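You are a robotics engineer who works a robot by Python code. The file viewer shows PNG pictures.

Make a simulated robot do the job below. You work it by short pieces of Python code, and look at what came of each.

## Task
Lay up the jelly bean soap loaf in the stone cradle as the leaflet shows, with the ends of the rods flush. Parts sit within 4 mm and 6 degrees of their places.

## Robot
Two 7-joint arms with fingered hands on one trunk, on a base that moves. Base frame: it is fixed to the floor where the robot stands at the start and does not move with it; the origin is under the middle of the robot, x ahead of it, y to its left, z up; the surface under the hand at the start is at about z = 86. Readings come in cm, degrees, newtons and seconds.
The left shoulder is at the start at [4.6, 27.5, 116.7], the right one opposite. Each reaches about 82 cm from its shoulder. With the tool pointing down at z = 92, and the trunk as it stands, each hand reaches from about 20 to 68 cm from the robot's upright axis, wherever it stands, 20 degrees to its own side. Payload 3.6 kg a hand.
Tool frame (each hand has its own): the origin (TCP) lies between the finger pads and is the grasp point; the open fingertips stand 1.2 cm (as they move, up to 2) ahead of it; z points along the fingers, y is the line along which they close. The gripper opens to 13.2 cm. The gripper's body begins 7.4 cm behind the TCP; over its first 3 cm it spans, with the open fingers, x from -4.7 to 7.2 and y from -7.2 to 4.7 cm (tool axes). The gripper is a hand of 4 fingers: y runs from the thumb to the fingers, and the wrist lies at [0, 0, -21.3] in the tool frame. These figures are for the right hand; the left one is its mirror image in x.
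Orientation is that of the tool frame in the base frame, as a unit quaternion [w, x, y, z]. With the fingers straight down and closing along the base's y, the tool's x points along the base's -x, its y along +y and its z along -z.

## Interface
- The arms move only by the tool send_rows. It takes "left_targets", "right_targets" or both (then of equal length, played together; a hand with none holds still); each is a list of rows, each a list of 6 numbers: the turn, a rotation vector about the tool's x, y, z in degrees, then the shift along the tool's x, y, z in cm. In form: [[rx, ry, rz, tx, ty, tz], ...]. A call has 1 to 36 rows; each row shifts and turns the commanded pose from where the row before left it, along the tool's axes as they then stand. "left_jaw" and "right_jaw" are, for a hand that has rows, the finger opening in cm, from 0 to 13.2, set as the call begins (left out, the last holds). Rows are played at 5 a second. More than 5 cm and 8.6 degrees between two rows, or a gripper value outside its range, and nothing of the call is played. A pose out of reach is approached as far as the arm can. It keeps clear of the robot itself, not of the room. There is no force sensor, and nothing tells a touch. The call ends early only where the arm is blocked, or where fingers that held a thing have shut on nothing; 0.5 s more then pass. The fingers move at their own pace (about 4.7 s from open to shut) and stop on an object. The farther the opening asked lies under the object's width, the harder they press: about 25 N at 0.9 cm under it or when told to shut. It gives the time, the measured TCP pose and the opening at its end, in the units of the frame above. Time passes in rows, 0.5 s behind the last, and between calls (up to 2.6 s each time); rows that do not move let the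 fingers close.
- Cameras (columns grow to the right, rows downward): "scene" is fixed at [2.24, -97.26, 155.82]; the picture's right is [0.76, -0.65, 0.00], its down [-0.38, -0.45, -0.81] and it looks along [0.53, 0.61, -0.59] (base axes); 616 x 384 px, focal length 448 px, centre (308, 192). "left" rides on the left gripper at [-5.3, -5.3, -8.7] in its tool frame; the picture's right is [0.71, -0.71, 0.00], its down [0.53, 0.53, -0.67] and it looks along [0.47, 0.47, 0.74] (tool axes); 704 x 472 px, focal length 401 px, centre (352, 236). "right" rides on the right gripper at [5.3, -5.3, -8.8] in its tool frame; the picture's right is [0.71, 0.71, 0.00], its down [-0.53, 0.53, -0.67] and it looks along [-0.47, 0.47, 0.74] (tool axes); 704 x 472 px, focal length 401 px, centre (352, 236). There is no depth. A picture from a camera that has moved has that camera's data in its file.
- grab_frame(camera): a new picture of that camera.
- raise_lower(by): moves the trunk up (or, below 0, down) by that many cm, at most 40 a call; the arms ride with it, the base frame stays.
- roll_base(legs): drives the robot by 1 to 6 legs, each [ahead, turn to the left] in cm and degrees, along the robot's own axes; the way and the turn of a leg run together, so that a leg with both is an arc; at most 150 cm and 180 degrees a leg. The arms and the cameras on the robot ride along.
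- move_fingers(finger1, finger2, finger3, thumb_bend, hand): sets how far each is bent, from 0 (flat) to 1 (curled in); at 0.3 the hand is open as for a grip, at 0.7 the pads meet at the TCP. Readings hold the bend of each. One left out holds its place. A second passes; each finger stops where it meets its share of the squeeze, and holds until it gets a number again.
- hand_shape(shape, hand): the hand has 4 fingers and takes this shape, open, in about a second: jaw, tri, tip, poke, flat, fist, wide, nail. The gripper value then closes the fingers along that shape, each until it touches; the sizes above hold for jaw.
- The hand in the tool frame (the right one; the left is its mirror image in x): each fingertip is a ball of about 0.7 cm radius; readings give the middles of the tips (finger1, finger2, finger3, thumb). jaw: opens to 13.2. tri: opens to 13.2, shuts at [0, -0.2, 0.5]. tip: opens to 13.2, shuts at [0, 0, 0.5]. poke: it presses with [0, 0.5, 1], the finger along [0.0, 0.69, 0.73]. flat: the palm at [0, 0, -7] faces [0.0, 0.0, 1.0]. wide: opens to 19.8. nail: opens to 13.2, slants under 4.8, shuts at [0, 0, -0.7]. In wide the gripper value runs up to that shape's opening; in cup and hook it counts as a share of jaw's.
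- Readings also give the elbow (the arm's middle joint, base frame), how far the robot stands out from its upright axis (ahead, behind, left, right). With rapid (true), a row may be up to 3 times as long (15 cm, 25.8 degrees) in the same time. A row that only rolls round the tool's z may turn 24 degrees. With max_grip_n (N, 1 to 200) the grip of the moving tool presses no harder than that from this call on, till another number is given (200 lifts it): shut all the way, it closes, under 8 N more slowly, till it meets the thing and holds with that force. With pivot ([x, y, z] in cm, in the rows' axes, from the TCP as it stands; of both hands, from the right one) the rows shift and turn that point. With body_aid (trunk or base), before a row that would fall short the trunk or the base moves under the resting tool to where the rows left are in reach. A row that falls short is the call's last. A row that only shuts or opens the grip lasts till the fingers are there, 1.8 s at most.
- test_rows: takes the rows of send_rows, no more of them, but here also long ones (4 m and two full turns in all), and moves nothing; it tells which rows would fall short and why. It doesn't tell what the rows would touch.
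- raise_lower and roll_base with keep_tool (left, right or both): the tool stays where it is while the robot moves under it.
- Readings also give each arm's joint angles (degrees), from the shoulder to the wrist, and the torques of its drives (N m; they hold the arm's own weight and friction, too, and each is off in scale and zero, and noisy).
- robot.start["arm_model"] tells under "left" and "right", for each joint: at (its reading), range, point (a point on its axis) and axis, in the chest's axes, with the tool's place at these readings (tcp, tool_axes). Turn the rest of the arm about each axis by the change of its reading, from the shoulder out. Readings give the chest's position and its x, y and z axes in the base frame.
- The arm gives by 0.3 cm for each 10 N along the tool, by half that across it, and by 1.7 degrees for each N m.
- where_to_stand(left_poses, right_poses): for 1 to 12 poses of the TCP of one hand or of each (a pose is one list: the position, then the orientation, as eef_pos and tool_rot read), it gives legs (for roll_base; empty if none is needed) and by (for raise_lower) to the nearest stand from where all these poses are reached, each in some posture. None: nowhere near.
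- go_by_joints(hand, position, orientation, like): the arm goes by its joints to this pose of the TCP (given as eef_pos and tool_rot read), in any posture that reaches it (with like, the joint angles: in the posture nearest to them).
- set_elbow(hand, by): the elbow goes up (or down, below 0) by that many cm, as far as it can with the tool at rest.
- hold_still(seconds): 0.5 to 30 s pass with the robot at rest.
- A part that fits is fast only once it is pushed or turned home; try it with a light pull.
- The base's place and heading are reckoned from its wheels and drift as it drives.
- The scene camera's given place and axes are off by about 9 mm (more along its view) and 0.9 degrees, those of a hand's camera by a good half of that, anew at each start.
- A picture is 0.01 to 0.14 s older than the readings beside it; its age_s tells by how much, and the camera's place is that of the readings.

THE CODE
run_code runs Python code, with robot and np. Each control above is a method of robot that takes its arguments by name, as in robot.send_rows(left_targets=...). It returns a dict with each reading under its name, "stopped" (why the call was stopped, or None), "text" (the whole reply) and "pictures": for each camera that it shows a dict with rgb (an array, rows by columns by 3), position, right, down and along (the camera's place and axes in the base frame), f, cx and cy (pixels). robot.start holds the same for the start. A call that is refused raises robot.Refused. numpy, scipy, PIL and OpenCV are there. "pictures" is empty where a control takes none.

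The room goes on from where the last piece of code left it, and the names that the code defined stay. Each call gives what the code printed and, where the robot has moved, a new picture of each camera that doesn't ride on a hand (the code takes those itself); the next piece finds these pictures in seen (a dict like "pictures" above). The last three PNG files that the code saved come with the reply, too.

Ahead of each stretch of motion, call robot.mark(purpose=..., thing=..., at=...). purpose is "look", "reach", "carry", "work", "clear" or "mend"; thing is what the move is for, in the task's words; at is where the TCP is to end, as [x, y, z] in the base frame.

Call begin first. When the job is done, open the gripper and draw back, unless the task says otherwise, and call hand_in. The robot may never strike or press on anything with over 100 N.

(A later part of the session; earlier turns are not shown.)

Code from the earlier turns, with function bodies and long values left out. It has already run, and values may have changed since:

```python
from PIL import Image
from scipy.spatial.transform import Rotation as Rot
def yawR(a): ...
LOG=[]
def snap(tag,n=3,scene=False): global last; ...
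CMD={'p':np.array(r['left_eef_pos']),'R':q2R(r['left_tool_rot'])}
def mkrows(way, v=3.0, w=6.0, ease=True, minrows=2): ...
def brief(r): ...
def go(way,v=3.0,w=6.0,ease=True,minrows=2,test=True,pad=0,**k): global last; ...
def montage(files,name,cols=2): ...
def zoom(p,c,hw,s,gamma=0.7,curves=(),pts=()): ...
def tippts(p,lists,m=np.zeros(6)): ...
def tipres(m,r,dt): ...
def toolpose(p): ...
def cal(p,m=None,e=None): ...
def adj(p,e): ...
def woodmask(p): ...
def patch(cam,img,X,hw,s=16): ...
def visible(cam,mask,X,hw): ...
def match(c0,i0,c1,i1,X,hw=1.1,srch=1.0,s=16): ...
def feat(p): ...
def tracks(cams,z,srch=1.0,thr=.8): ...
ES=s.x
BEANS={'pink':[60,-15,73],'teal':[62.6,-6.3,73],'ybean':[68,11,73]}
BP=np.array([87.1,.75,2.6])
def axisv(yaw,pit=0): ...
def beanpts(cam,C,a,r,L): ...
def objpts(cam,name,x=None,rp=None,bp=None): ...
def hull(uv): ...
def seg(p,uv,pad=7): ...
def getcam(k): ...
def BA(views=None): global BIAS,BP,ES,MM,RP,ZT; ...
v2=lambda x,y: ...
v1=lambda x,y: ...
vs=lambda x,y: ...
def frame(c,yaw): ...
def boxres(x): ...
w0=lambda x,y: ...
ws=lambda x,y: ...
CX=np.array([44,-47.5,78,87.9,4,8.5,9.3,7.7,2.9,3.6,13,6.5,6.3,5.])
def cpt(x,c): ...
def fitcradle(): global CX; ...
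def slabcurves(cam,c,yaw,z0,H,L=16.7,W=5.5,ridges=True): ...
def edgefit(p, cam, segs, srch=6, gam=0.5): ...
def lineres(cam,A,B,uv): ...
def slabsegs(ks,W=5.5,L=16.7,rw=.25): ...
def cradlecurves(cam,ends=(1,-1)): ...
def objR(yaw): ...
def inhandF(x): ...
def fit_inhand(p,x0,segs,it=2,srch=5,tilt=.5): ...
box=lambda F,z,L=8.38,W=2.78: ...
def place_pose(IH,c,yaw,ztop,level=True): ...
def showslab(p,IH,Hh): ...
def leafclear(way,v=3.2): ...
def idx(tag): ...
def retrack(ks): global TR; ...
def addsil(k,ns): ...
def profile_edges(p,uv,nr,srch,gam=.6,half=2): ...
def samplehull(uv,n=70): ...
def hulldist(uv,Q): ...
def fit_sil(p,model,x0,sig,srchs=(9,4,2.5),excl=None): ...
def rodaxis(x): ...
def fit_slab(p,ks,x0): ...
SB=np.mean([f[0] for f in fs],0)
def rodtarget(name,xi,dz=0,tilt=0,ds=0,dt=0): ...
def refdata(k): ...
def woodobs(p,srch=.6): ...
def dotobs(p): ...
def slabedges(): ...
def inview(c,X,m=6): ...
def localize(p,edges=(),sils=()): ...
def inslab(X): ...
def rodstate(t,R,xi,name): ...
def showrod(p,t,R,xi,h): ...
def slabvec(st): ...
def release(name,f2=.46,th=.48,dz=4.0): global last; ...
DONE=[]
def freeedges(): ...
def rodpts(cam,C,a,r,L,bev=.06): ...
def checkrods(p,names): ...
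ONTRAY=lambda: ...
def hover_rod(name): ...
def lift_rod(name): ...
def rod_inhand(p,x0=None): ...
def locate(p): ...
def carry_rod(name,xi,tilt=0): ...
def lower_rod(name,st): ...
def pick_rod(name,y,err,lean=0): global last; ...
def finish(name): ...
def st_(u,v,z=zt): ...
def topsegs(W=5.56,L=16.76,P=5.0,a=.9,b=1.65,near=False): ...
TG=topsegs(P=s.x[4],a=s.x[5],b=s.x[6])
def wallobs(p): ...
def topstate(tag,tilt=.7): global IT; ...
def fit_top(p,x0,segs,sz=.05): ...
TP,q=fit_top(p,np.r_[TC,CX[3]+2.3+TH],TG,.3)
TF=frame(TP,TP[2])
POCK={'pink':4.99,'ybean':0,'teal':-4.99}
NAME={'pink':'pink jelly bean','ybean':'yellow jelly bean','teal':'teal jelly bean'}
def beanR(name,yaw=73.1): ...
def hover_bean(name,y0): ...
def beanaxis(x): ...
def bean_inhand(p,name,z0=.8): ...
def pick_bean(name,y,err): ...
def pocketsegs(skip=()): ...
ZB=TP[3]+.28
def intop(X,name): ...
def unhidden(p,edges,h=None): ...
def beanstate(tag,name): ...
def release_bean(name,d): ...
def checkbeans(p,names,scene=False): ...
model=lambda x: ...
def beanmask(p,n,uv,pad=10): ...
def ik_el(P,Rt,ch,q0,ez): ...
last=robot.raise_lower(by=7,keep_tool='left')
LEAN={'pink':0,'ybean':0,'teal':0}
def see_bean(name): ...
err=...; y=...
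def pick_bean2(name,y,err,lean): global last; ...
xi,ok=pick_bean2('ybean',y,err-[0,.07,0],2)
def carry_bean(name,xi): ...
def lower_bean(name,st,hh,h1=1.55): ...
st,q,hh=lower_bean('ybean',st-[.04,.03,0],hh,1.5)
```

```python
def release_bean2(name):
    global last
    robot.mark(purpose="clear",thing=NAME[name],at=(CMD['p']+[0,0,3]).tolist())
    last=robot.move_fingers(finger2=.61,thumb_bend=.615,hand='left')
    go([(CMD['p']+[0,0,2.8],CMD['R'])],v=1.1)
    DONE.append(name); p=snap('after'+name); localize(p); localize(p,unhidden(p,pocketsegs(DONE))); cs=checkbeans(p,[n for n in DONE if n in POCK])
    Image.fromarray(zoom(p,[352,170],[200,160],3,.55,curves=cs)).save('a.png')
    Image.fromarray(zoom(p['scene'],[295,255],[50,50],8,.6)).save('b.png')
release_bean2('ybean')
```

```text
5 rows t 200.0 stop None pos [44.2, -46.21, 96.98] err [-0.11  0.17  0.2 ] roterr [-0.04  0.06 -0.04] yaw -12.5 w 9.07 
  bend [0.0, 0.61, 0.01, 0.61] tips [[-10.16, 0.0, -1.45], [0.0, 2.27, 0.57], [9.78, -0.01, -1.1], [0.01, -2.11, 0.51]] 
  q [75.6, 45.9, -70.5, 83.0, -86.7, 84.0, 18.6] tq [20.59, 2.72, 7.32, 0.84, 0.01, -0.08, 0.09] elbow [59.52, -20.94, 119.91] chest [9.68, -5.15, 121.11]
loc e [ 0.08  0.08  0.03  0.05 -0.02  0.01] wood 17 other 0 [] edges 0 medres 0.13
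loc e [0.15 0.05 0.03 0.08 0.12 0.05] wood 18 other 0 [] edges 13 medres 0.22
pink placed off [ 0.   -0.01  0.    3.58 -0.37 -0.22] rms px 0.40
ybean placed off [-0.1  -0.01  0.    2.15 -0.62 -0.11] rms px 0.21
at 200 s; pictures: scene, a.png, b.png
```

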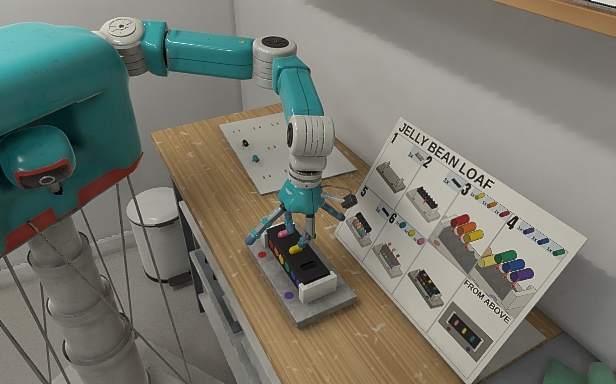

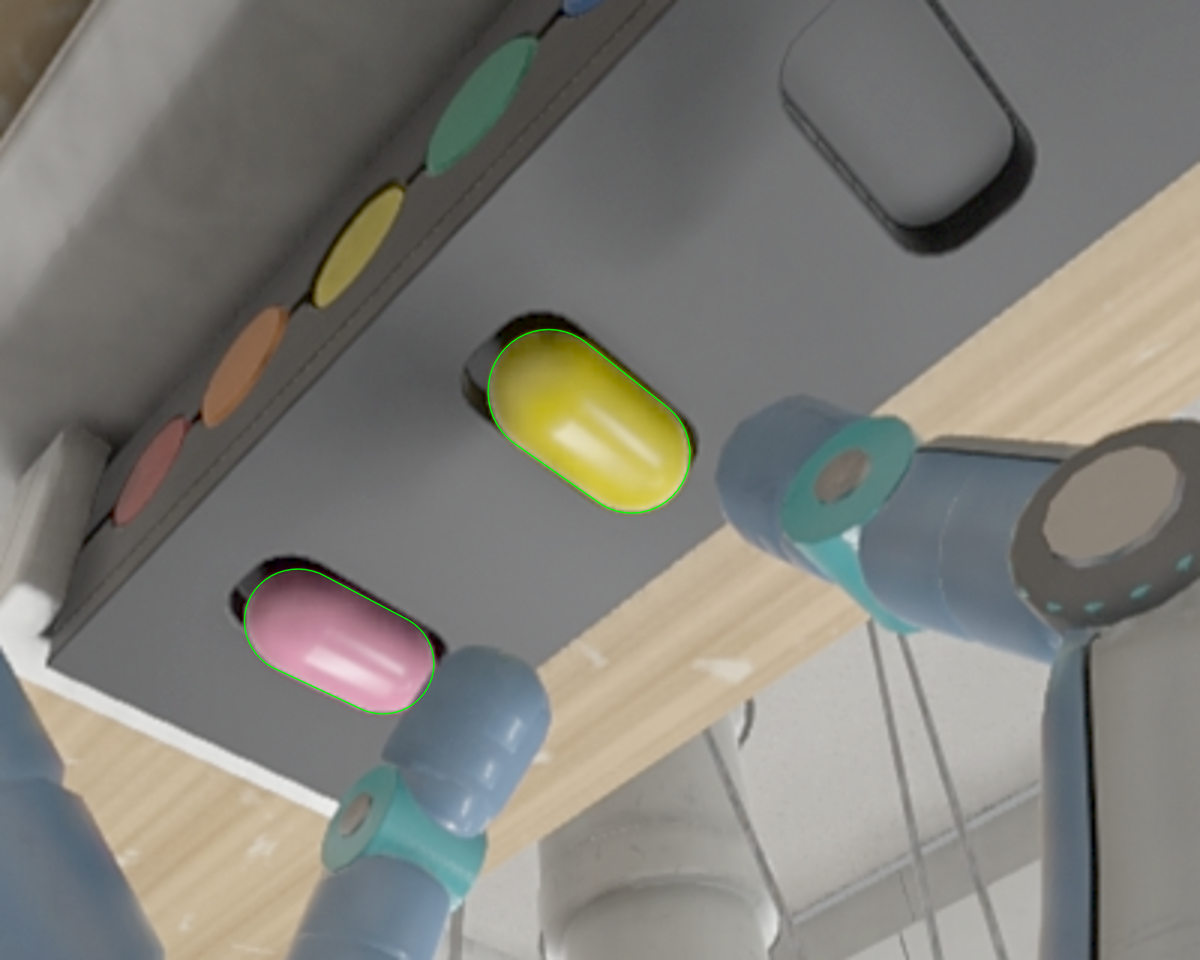

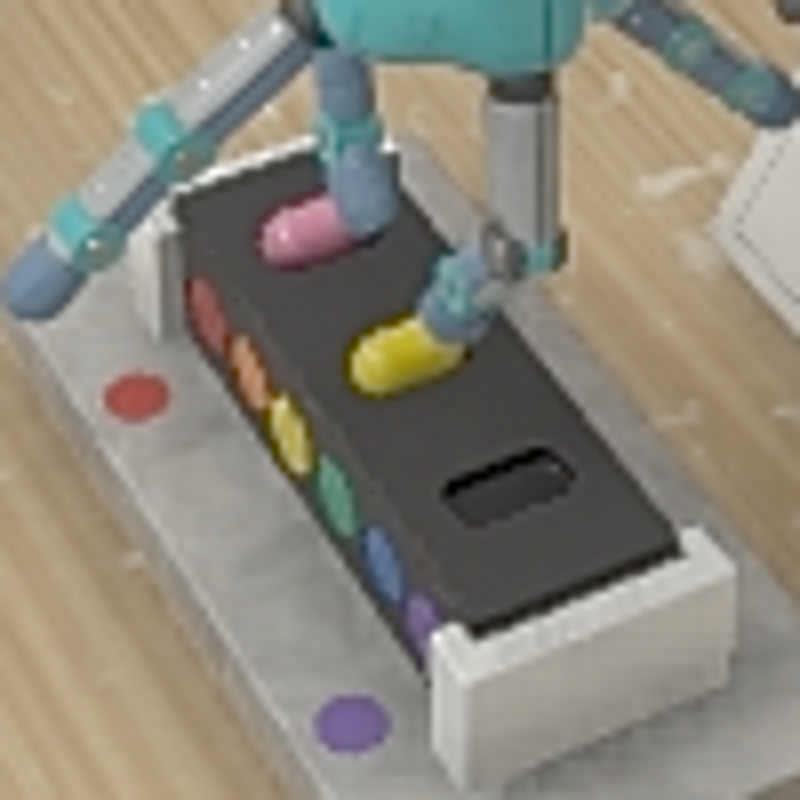

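```python
name='teal'; x=BEANS[name]; LEAN['teal']=0; Rr=beanR(name); P0=CMD['p']
robot.mark(purpose="reach",thing=NAME[name],at=[float(x[0]),float(x[1]),88.2])
H=np.array([x[0]-.2,x[1]-.1,90.8]); D=H-P0; u=D*[1,1,0]/np.linalg.norm(D[:2])
way=[(np.r_[(P0+.42*D)[:2]+[2,0],97.8],yawR(26)),(H-2.5*u+[.5,0,3.0],beanR(name,68)),(H,Rr)]
lc=leafclear(way); txt=robot.test_rows(left_targets=mkrows(way+[(H-[0,0,2.8],Rr)],3.0,7.5))['text']; print(lc,txt[:300]); assert lc>3 and txt.startswith('every row')
go(way,v=3.0,w=7.5); y,q,err=see_bean(name); ok=False
if q>.8 and np.abs(y[:2]-x[:2]).max()<.4 and np.abs(err).max()<.6:
    xi,ok=pick_bean2(name,y,err+Rr.apply([0,.22,0])-[0,0,.05],0); print(ok)
```

```text
6.453747899180984 every row is in reach
left fingertips at the last pose, as now bent (base frame): [[65.4, 3.3, 89.8], [60.3, -5.9, 87.6], [59.5, -15.9, 89.3], [64.4, -7.1, 87.7]]
18 rows t 204.7 stop None pos [62.37, -6.56, 91.15] err [0.01 0.05 0.35] roterr [ 0.    0.   -0.25] yaw 72.8 w 9.07 
  bend [0.0, 0.61, 0.01, 0.61] tips [[-10.16, 0.0, -1.45], [0.05, 2.25, 0.53], [9.78, -0.01, -1.1], [0.01, -2.11, 0.51]] 
  q [41.8, 119.1, -84.8, 135.8, -99.4, 43.8, 84.5] tq [3.56, 5.64, 3.74, 0.5, -0.05, -0.23, 0.08] elbow [63.27, 13.14, 133.61] chest [9.77, -4.9, 121.07]
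loc e [ 0.12  0.25  0.    0.05 -0.01  0.07] wood 14 other 0 [] edges 0 medres 0.12
teal [62.52 -6.76 72.61  0.74  2.85] moved [-0.04 -0.25 -1.52] q 0.83 tcp-cmd [0.16 0.19 0.3 ]
6 rows t 206.2 stop None pos [62.64, -6.89, 88.28] err [0.07 0.13 0.3 ] roterr [-0.07  0.09 -0.01] yaw 72.8 w 9.07 
  bend [0.0, 0.61, 0.01, 0.61] tips [[-10.16, 0.0, -1.45], [0.05, 2.25, 0.53], [9.78, -0.01, -1.1], [0.01, -2.11, 0.51]] 
  q [39.7, 113.9, -86.0, 132.7, -104.4, 42.0, 88.2] tq [3.75, 5.96, 3.66, 0.7, -0.16, -0.12, 0.13] elbow [64.89, 12.12, 131.48] chest [9.77, -4.9, 121.07]
[0.0, 0.65, 0.01, 0.67] [[-10.16, 0.0, -1.45], [0.0, 1.52, 0.63], [9.78, -0.01, -1.1], [0.03, -1.18, 0.51]]
bean in hand [-0.07  0.08  0.89  1.73 10.18  0.76] quality 0.70 tip gap 2.52 mid 0.08
6 rows t 209.5 stop None pos [62.52, -6.95, 91.29] err [-0.05  0.07  0.31] roterr [-0.07  0.09 -0.01] yaw 72.8 w 8.93 
  bend [0.0, 0.66, 0.01, 0.67] tips [[-10.16, 0.0, -1.45], [-0.02, 1.34, 0.61], [9.78, -0.01, -1.1], [-0.09, -1.22, 0.49]] 
  q [41.5, 118.7, -83.6, 135.2, -98.5, 44.4, 84.1] tq [4.05, 5.49, 4.06, 0.44, -0.04, 0.0, 0.1] elbow [63.51, 13.13, 133.29] chest [9.76, -4.89, 121.07]
bean in hand [-0.09  0.06  0.9  -1.26  1.99  0.72] quality 0.64 tip gap 2.56 mid 0.06
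True
at 210 s; pictures: scene, a.png, c.png
```

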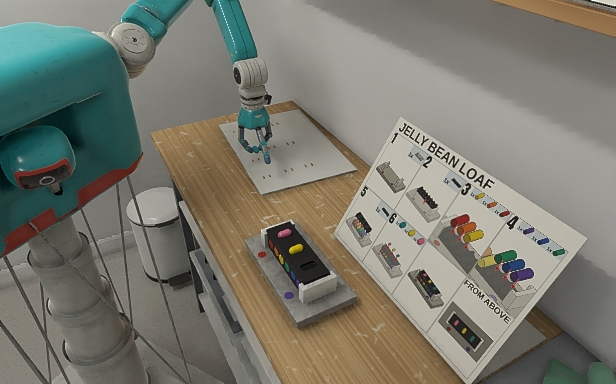

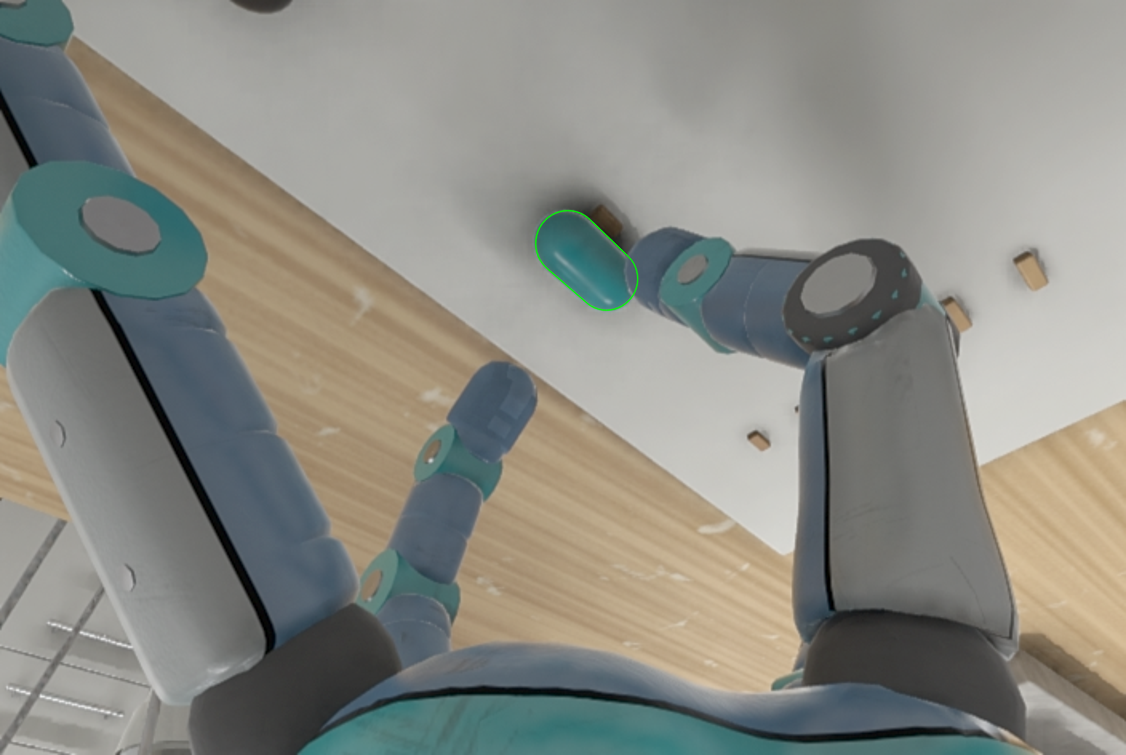

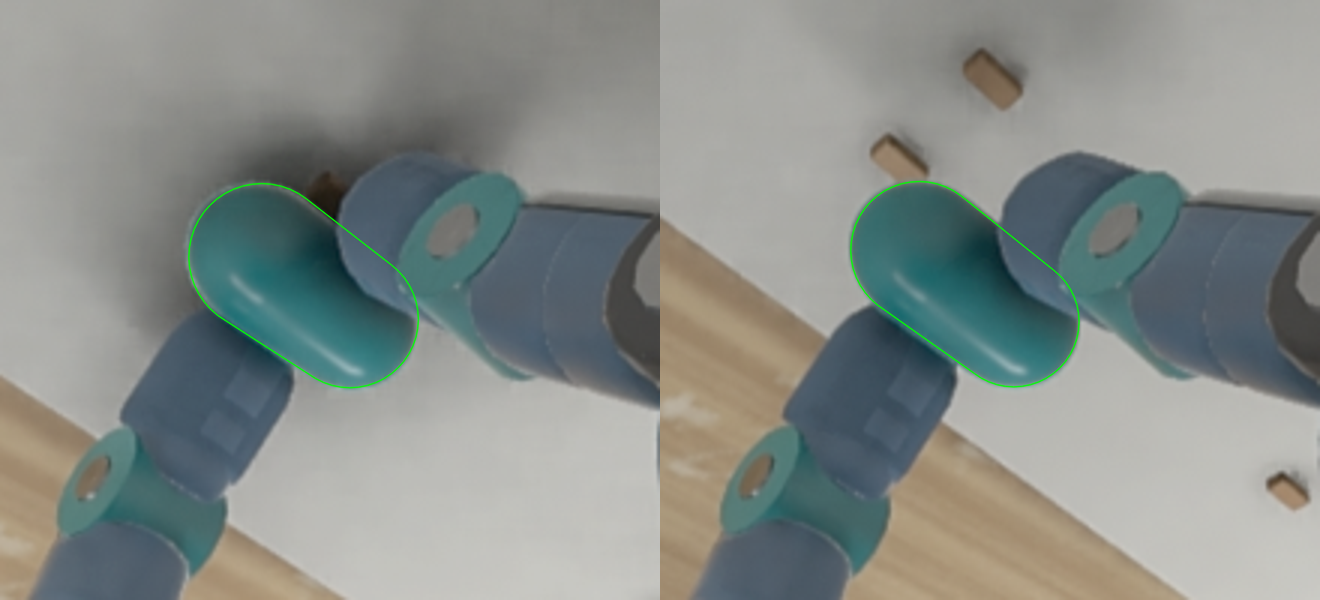

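```python
st,q,hh=carry_bean('teal',xi)
if q>.5 and np.abs(st[:2]).max()<.45 and abs(st[2]-2.3)<.45: st,q,hh=lower_bean('teal',st-[0,.03,0],hh,1.52)
```

```text
7.510355511238078 every row is in reach
left fingertips at the last pose, as now bent (base frame): [[52.9, -53.0, 97.1], [43.2, -49.5, 95.3], [33.4, -48.6, 97.3], [42.7, -51.9, 95.4]]
20 rows t 214.5 stop None pos [42.88, -50.82, 96.0] err [-0.09  0.08  0.22] roterr [ 0.12 -0.32 -0.02] yaw -12.5 w 8.93 
  bend [0.0, 0.66, 0.0, 0.67] tips [[-10.16, 0.0, -1.45], [-0.02, 1.34, 0.61], [9.78, -0.01, -1.1], [-0.09, -1.22, 0.49]] 
  q [79.5, 36.1, -73.7, 71.0, -91.9, 84.7, 17.5] tq [21.95, 2.76, 6.96, 0.6, -0.07, -0.08, 0.13] elbow [55.47, -24.51, 120.14] chest [9.78, -4.94, 121.08]
bean in hand [-0.07  0.06  0.9  -0.42  3.67  0.72] quality 0.63 tip gap 2.56 mid 0.06
loc e [-0.03  0.07  0.03 -0.11 -0.01 -0.  ] wood 12 other 0 [] edges 0 medres 0.18
loc e [-0.01  0.05  0.01 -0.06  0.05  0.  ] wood 12 other 0 [] edges 5 medres 0.27
teal off seat [ 0.19 -0.16  2.14] yaw 0.5 pitch 2.2 tcp over top 3.32 tcp-cmd [0.05 0.13 0.09]
6 rows t 216.0 stop None pos [43.19, -50.88, 94.1] err [0.08 0.24 0.12] roterr [-0.   -0.43 -0.02] yaw -12.5 w 8.97 
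  bend [0.0, 0.66, 0.0, 0.67] tips [[-10.16, 0.0, -1.45], [-0.05, 1.28, 0.52], [9.78, -0.01, -1.1], [-0.09, -1.22, 0.49]] 
  q [78.2, 35.0, -74.4, 69.3, -92.9, 83.1, 16.6] tq [21.24, 1.92, 6.23, 0.65, -0.13, -0.24, 0.11] elbow [54.84, -24.47, 119.16] chest [9.79, -4.93, 121.08]
bean in hand [-0.11  0.03  0.88 -2.35  3.16  0.76] quality 0.74 tip gap 2.50 mid 0.03
loc e [ 0.08 -0.04  0.17 -0.01 -0.04  0.1 ] wood 15 other 0 [] edges 0 medres 0.22
loc e [ 0.11 -0.04  0.15  0.03  0.09  0.11] wood 15 other 0 [] edges 5 medres 0.28
teal off seat [0.01 0.03 0.49] yaw 2.4 pitch 1.7 tcp over top 1.65 tcp-cmd [0.01 0.19 0.22]
at 216 s; pictures: scene, a.png, b.png
```

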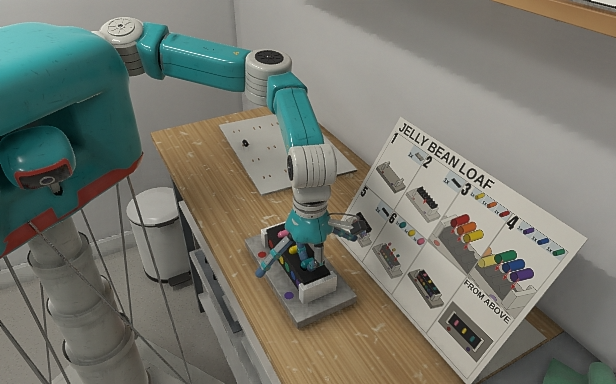

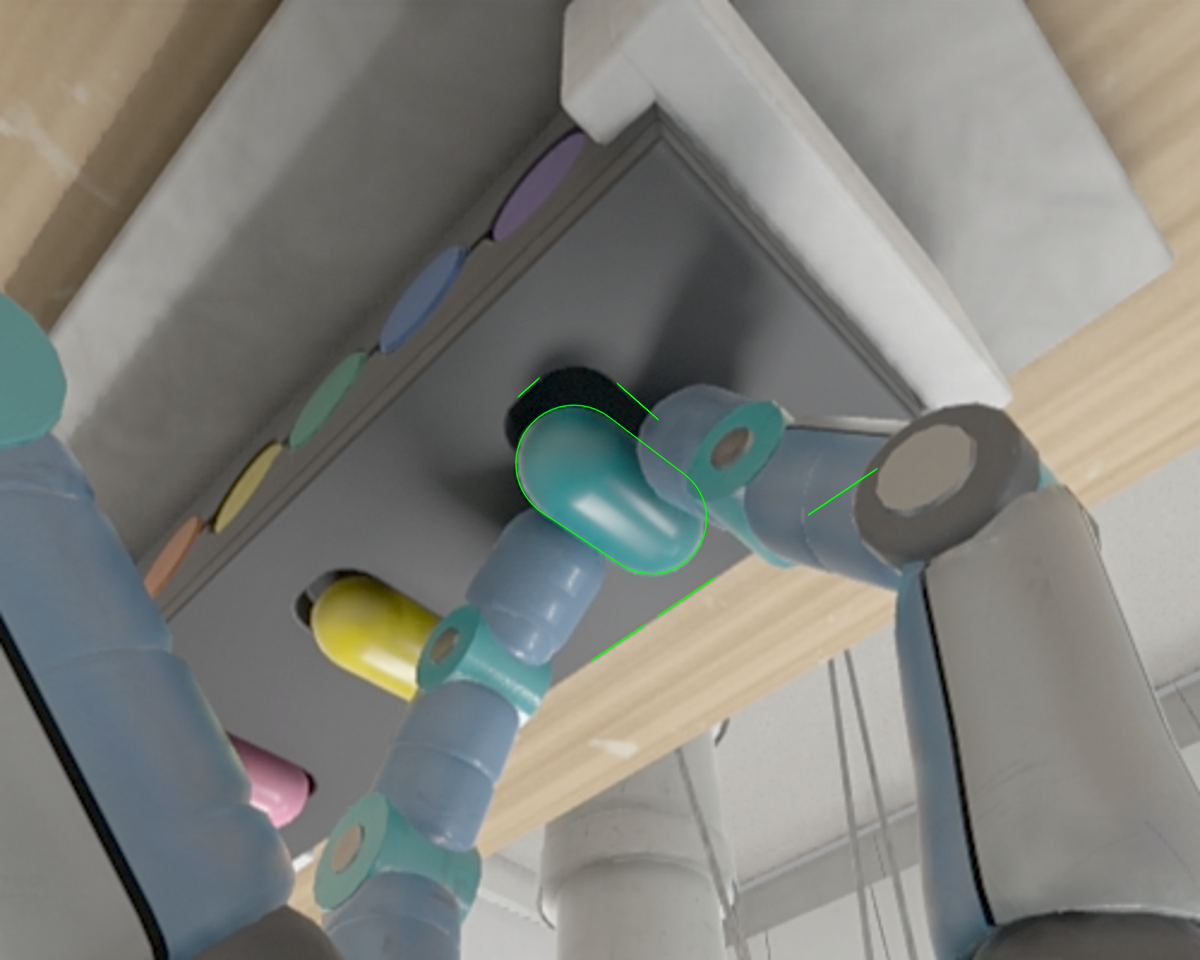

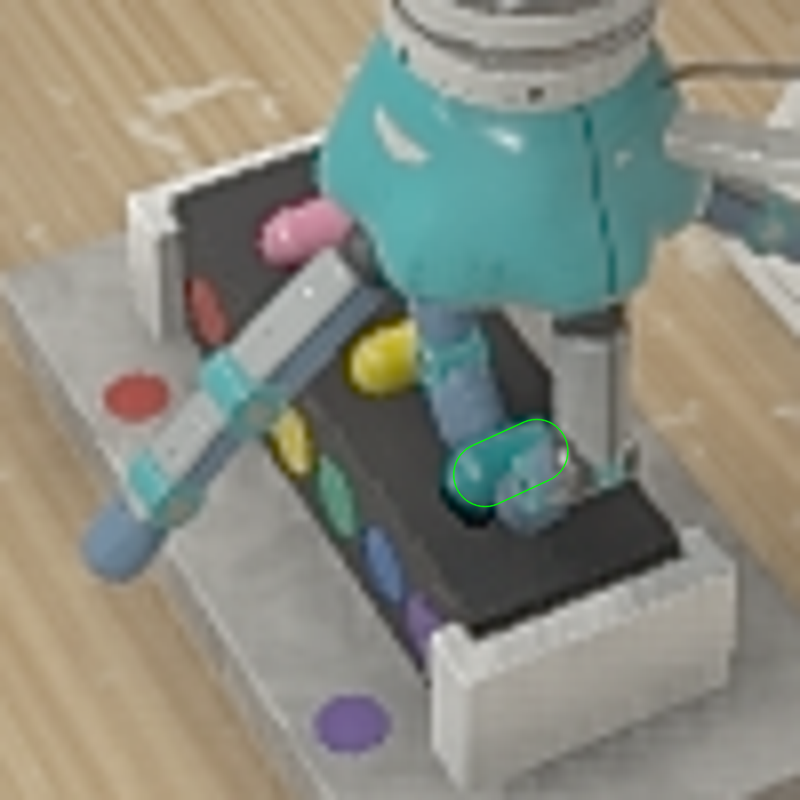

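```python
release_bean2('teal')
```

```text
5 rows t 218.4 stop None pos [43.13, -50.97, 96.9] err [0.02 0.15 0.12] roterr [ 0.13 -0.32  0.09] yaw -12.4 w 9.07 
  bend [0.0, 0.61, 0.0, 0.61] tips [[-10.16, 0.0, -1.45], [-0.03, 2.1, 0.46], [9.78, -0.01, -1.1], [0.02, -2.09, 0.52]] 
  q [80.4, 36.2, -73.3, 70.3, -91.3, 85.7, 17.0] tq [22.39, 2.7, 6.89, 0.6, -0.09, -0.11, 0.13] elbow [55.13, -24.56, 120.61] chest [9.79, -4.94, 121.08]
loc e [ 0.03  0.1  -0.02 -0.05 -0.08  0.15] wood 16 other 0 [] edges 0 medres 0.19
loc e [ 0.06  0.09 -0.03 -0.03 -0.01  0.16] wood 16 other 0 [] edges 3 medres 0.22
pink placed off [ 0.   -0.05  0.03  4.86 -1.45 -0.13] rms px 0.50
ybean placed off [-0.07  0.01 -0.04 -1.69  6.96 -0.54] rms px 1.51
teal placed off [ 0.08 -0.04  0.    1.15 -0.63 -0.44] rms px 0.31
at 218 s; pictures: scene, a.png, b.png
```

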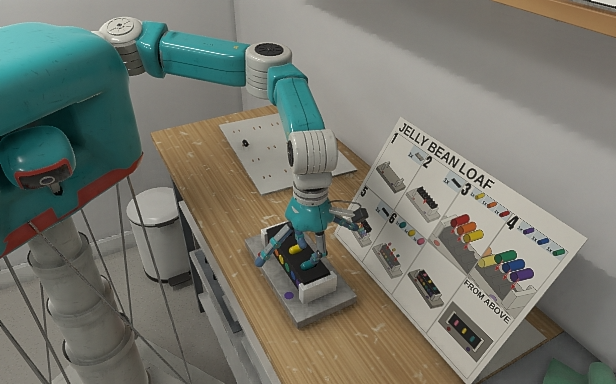

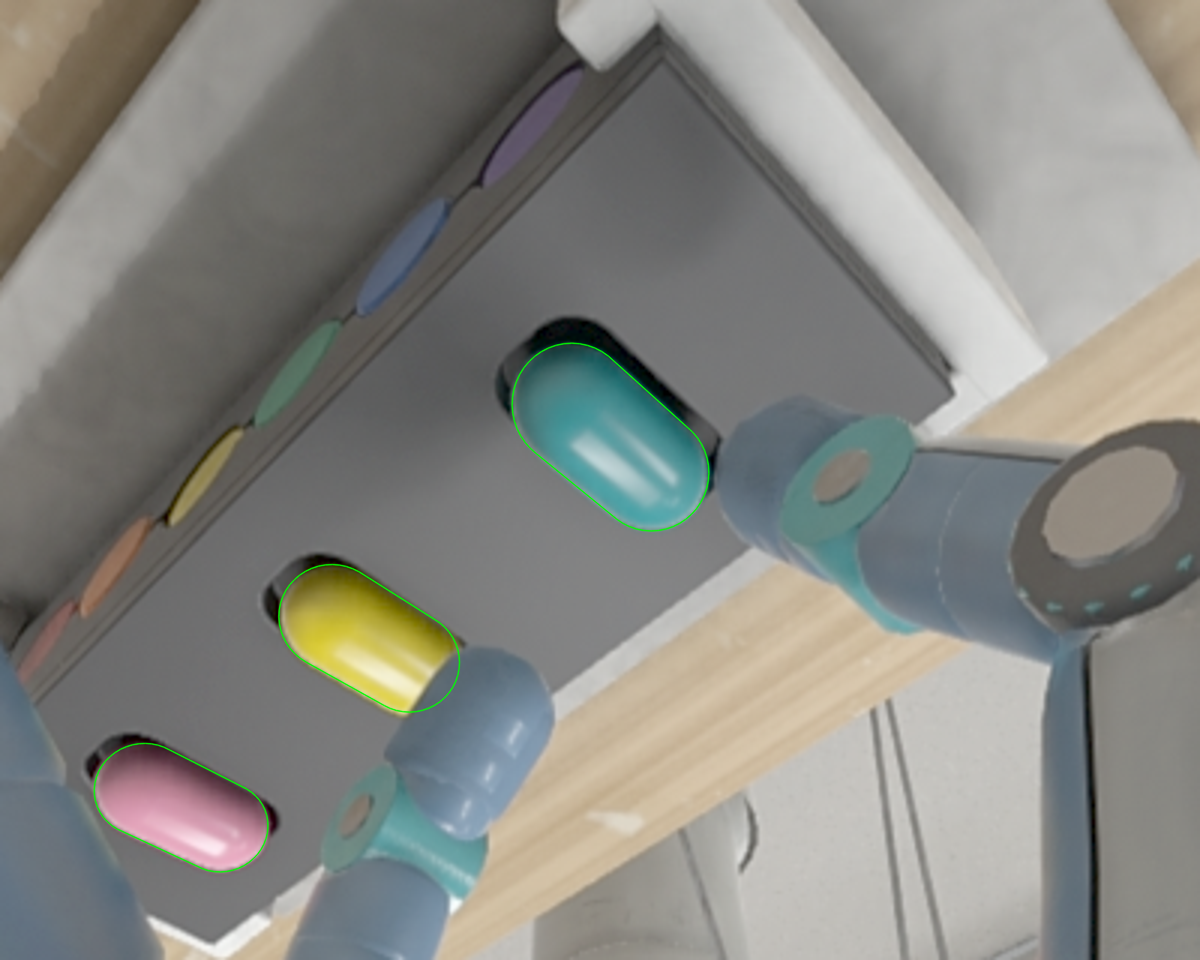

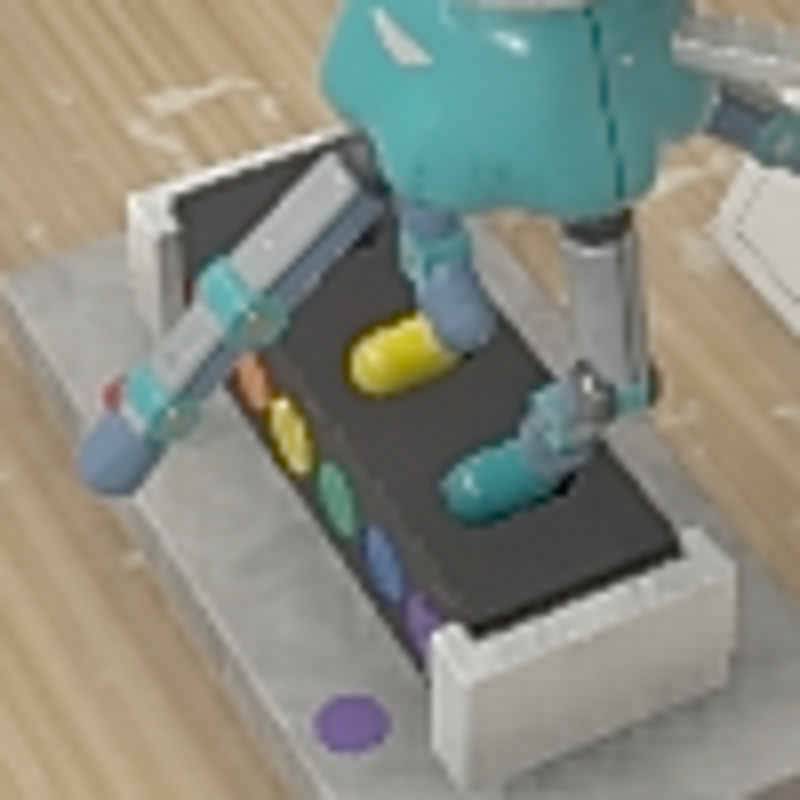

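```python
Hc=TF(-4.5,0,107.5); robot.mark(purpose="clear",thing="jelly bean soap loaf",at=Hc.tolist())
go([(Hc,yawR(TP[2]-135))],v=2,w=6,left_jaw=13.2)
p=snap('final',6); localize(p); t,R=localize(p); c=cal(p)
TP2,q=fit_top(p,TP,[g for g in TG if abs(g[0][1])>2.7 or abs(g[0][0])>8.3],.1); print('top',TP2,q,'was',TP,'base',SB,'cradle',CX[:3])
cs=checkbeans(p,['pink','ybean','teal']); checkbeans(p,['pink','ybean','teal'],True)
Image.fromarray(zoom(p,[355,140],[110,140],4.2,.6)).save('a.png')
Image.fromarray(zoom(p['scene'],[300,270],[62,58],9,.7,curves=cradlecurves(adj(p['scene'],ES)))).save('b.png')
montage([zoom(LOG[1]['scene'],[400,240],[200,144],1.8,1),zoom(p['scene'],[400,240],[200,144],1.8,1)],'c.png')
```

```text
10 rows t 220.9 stop None pos [43.18, -50.34, 107.69] err [-0.11  0.12  0.19] roterr [ 0.05 -0.16 -0.25] yaw -57.7 w 13.15 
  bend [0.05, 0.3, 0.06, 0.3] tips [[-9.61, 0.04, -1.01], [0.03, 7.3, 0.51], [9.58, -0.01, -1.04], [-0.02, -7.3, 0.63]] 
  q [89.3, 40.2, -69.4, 73.1, -86.2, 95.5, -26.4] tq [21.75, 3.14, 7.06, 0.49, -0.01, -0.09, 0.14] elbow [55.65, -24.25, 126.29] chest [9.78, -4.94, 121.08]
loc e [ 0.08 -0.01 -0.15 -0.15 -0.18  0.02] wood 45 other 3 [] edges 0 medres 0.12
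loc e [ 0.07 -0.01 -0.14 -0.16 -0.18  0.03] wood 45 other 3 [] edges 0 medres 0.10
top [ 44.25 -46.21  77.37  92.68] 0.24466706722412 was [ 44.27 -46.06  77.5   92.55] base [ 44.21 -45.99  77.39  89.66] cradle [ 44.32 -46.02  77.54]
pink placed off [ 0.02 -0.1   0.01  1.53  0.1   0.28] rms px 0.22
ybean placed off [-0.08 -0.1   0.01  1.6   0.07  0.28] rms px 0.23
teal placed off [ 0.09 -0.09  0.01  0.25 -0.05  0.15] rms px 0.24
pink placed off [ 0.26 -0.28  0.    5.61  0.22 -0.74] rms px 0.22
ybean placed off [-0.02 -0.16 -0.    1.15  0.31 -0.11] rms px 0.17
teal placed off [ 0.2  -0.03  0.01 -4.97 -0.37 -0.52] rms px 0.42
at 221 s; pictures: scene, a.png, b.png, c.png
```

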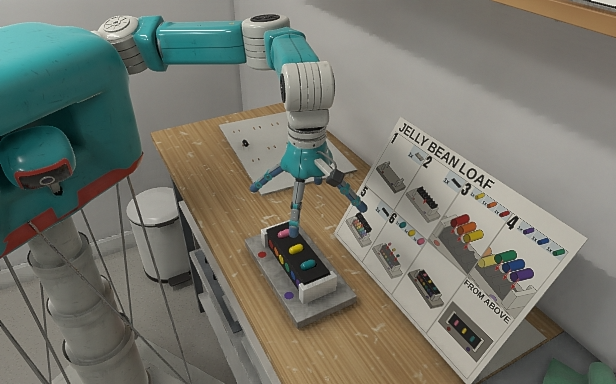

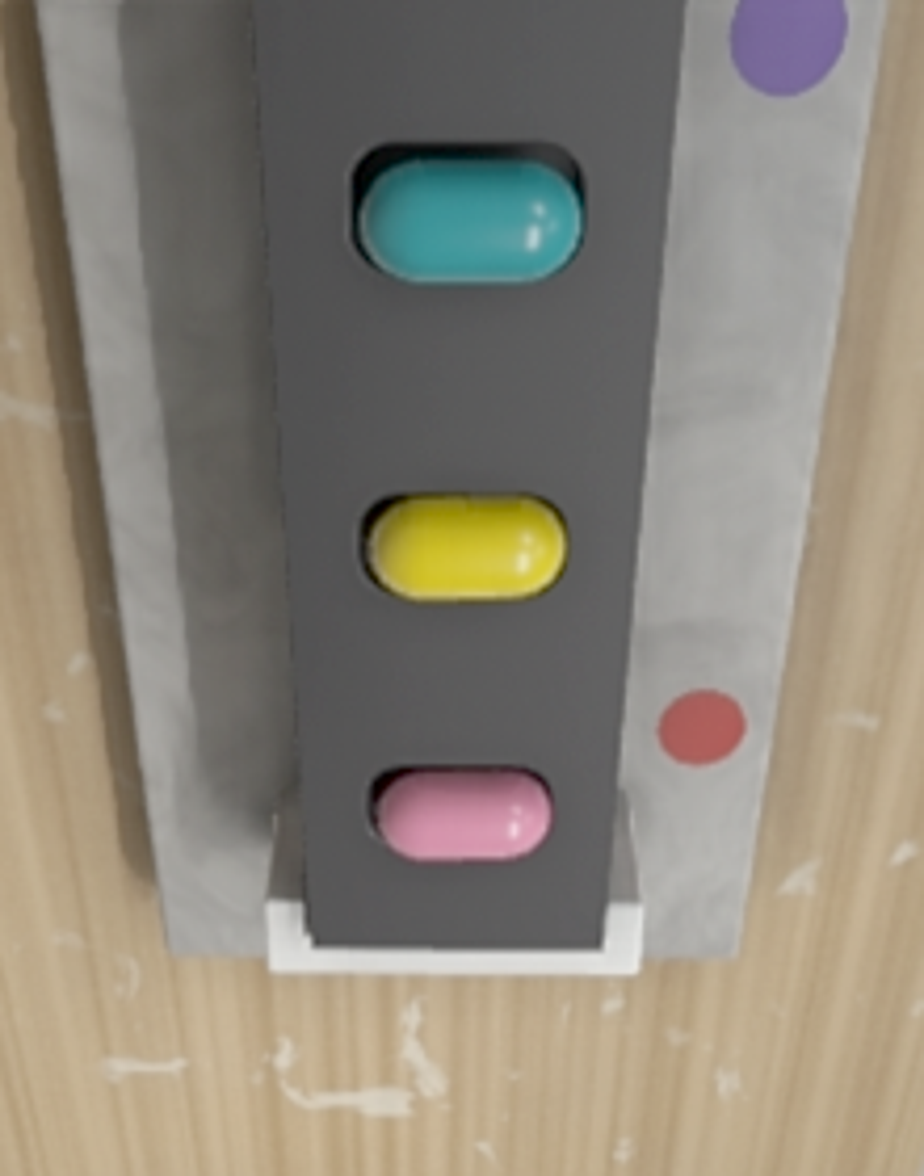

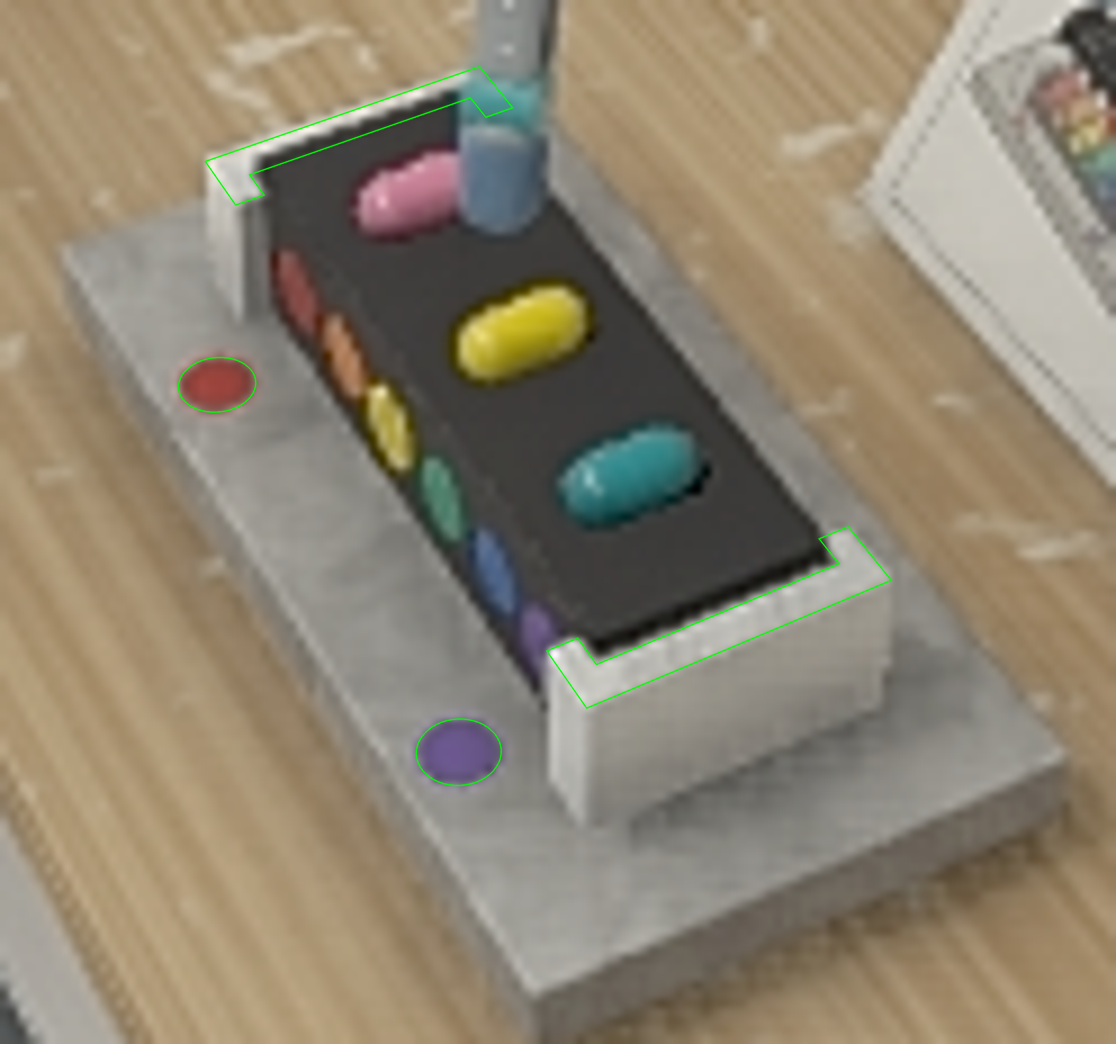

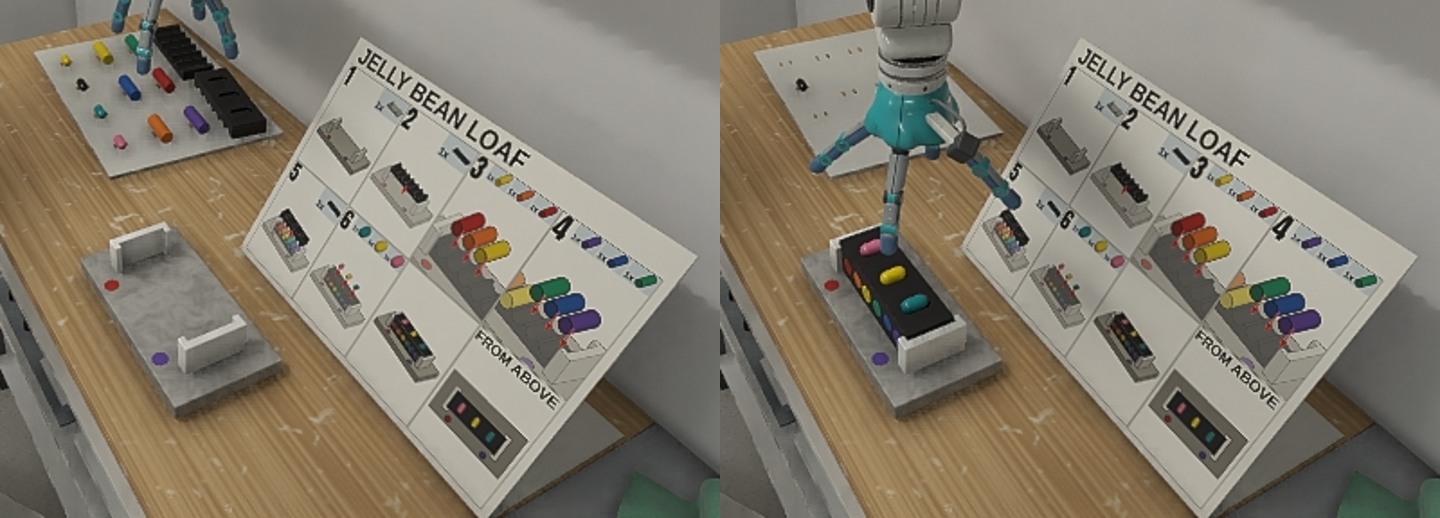

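Request:
hand_in()

```text
Handed in.
```

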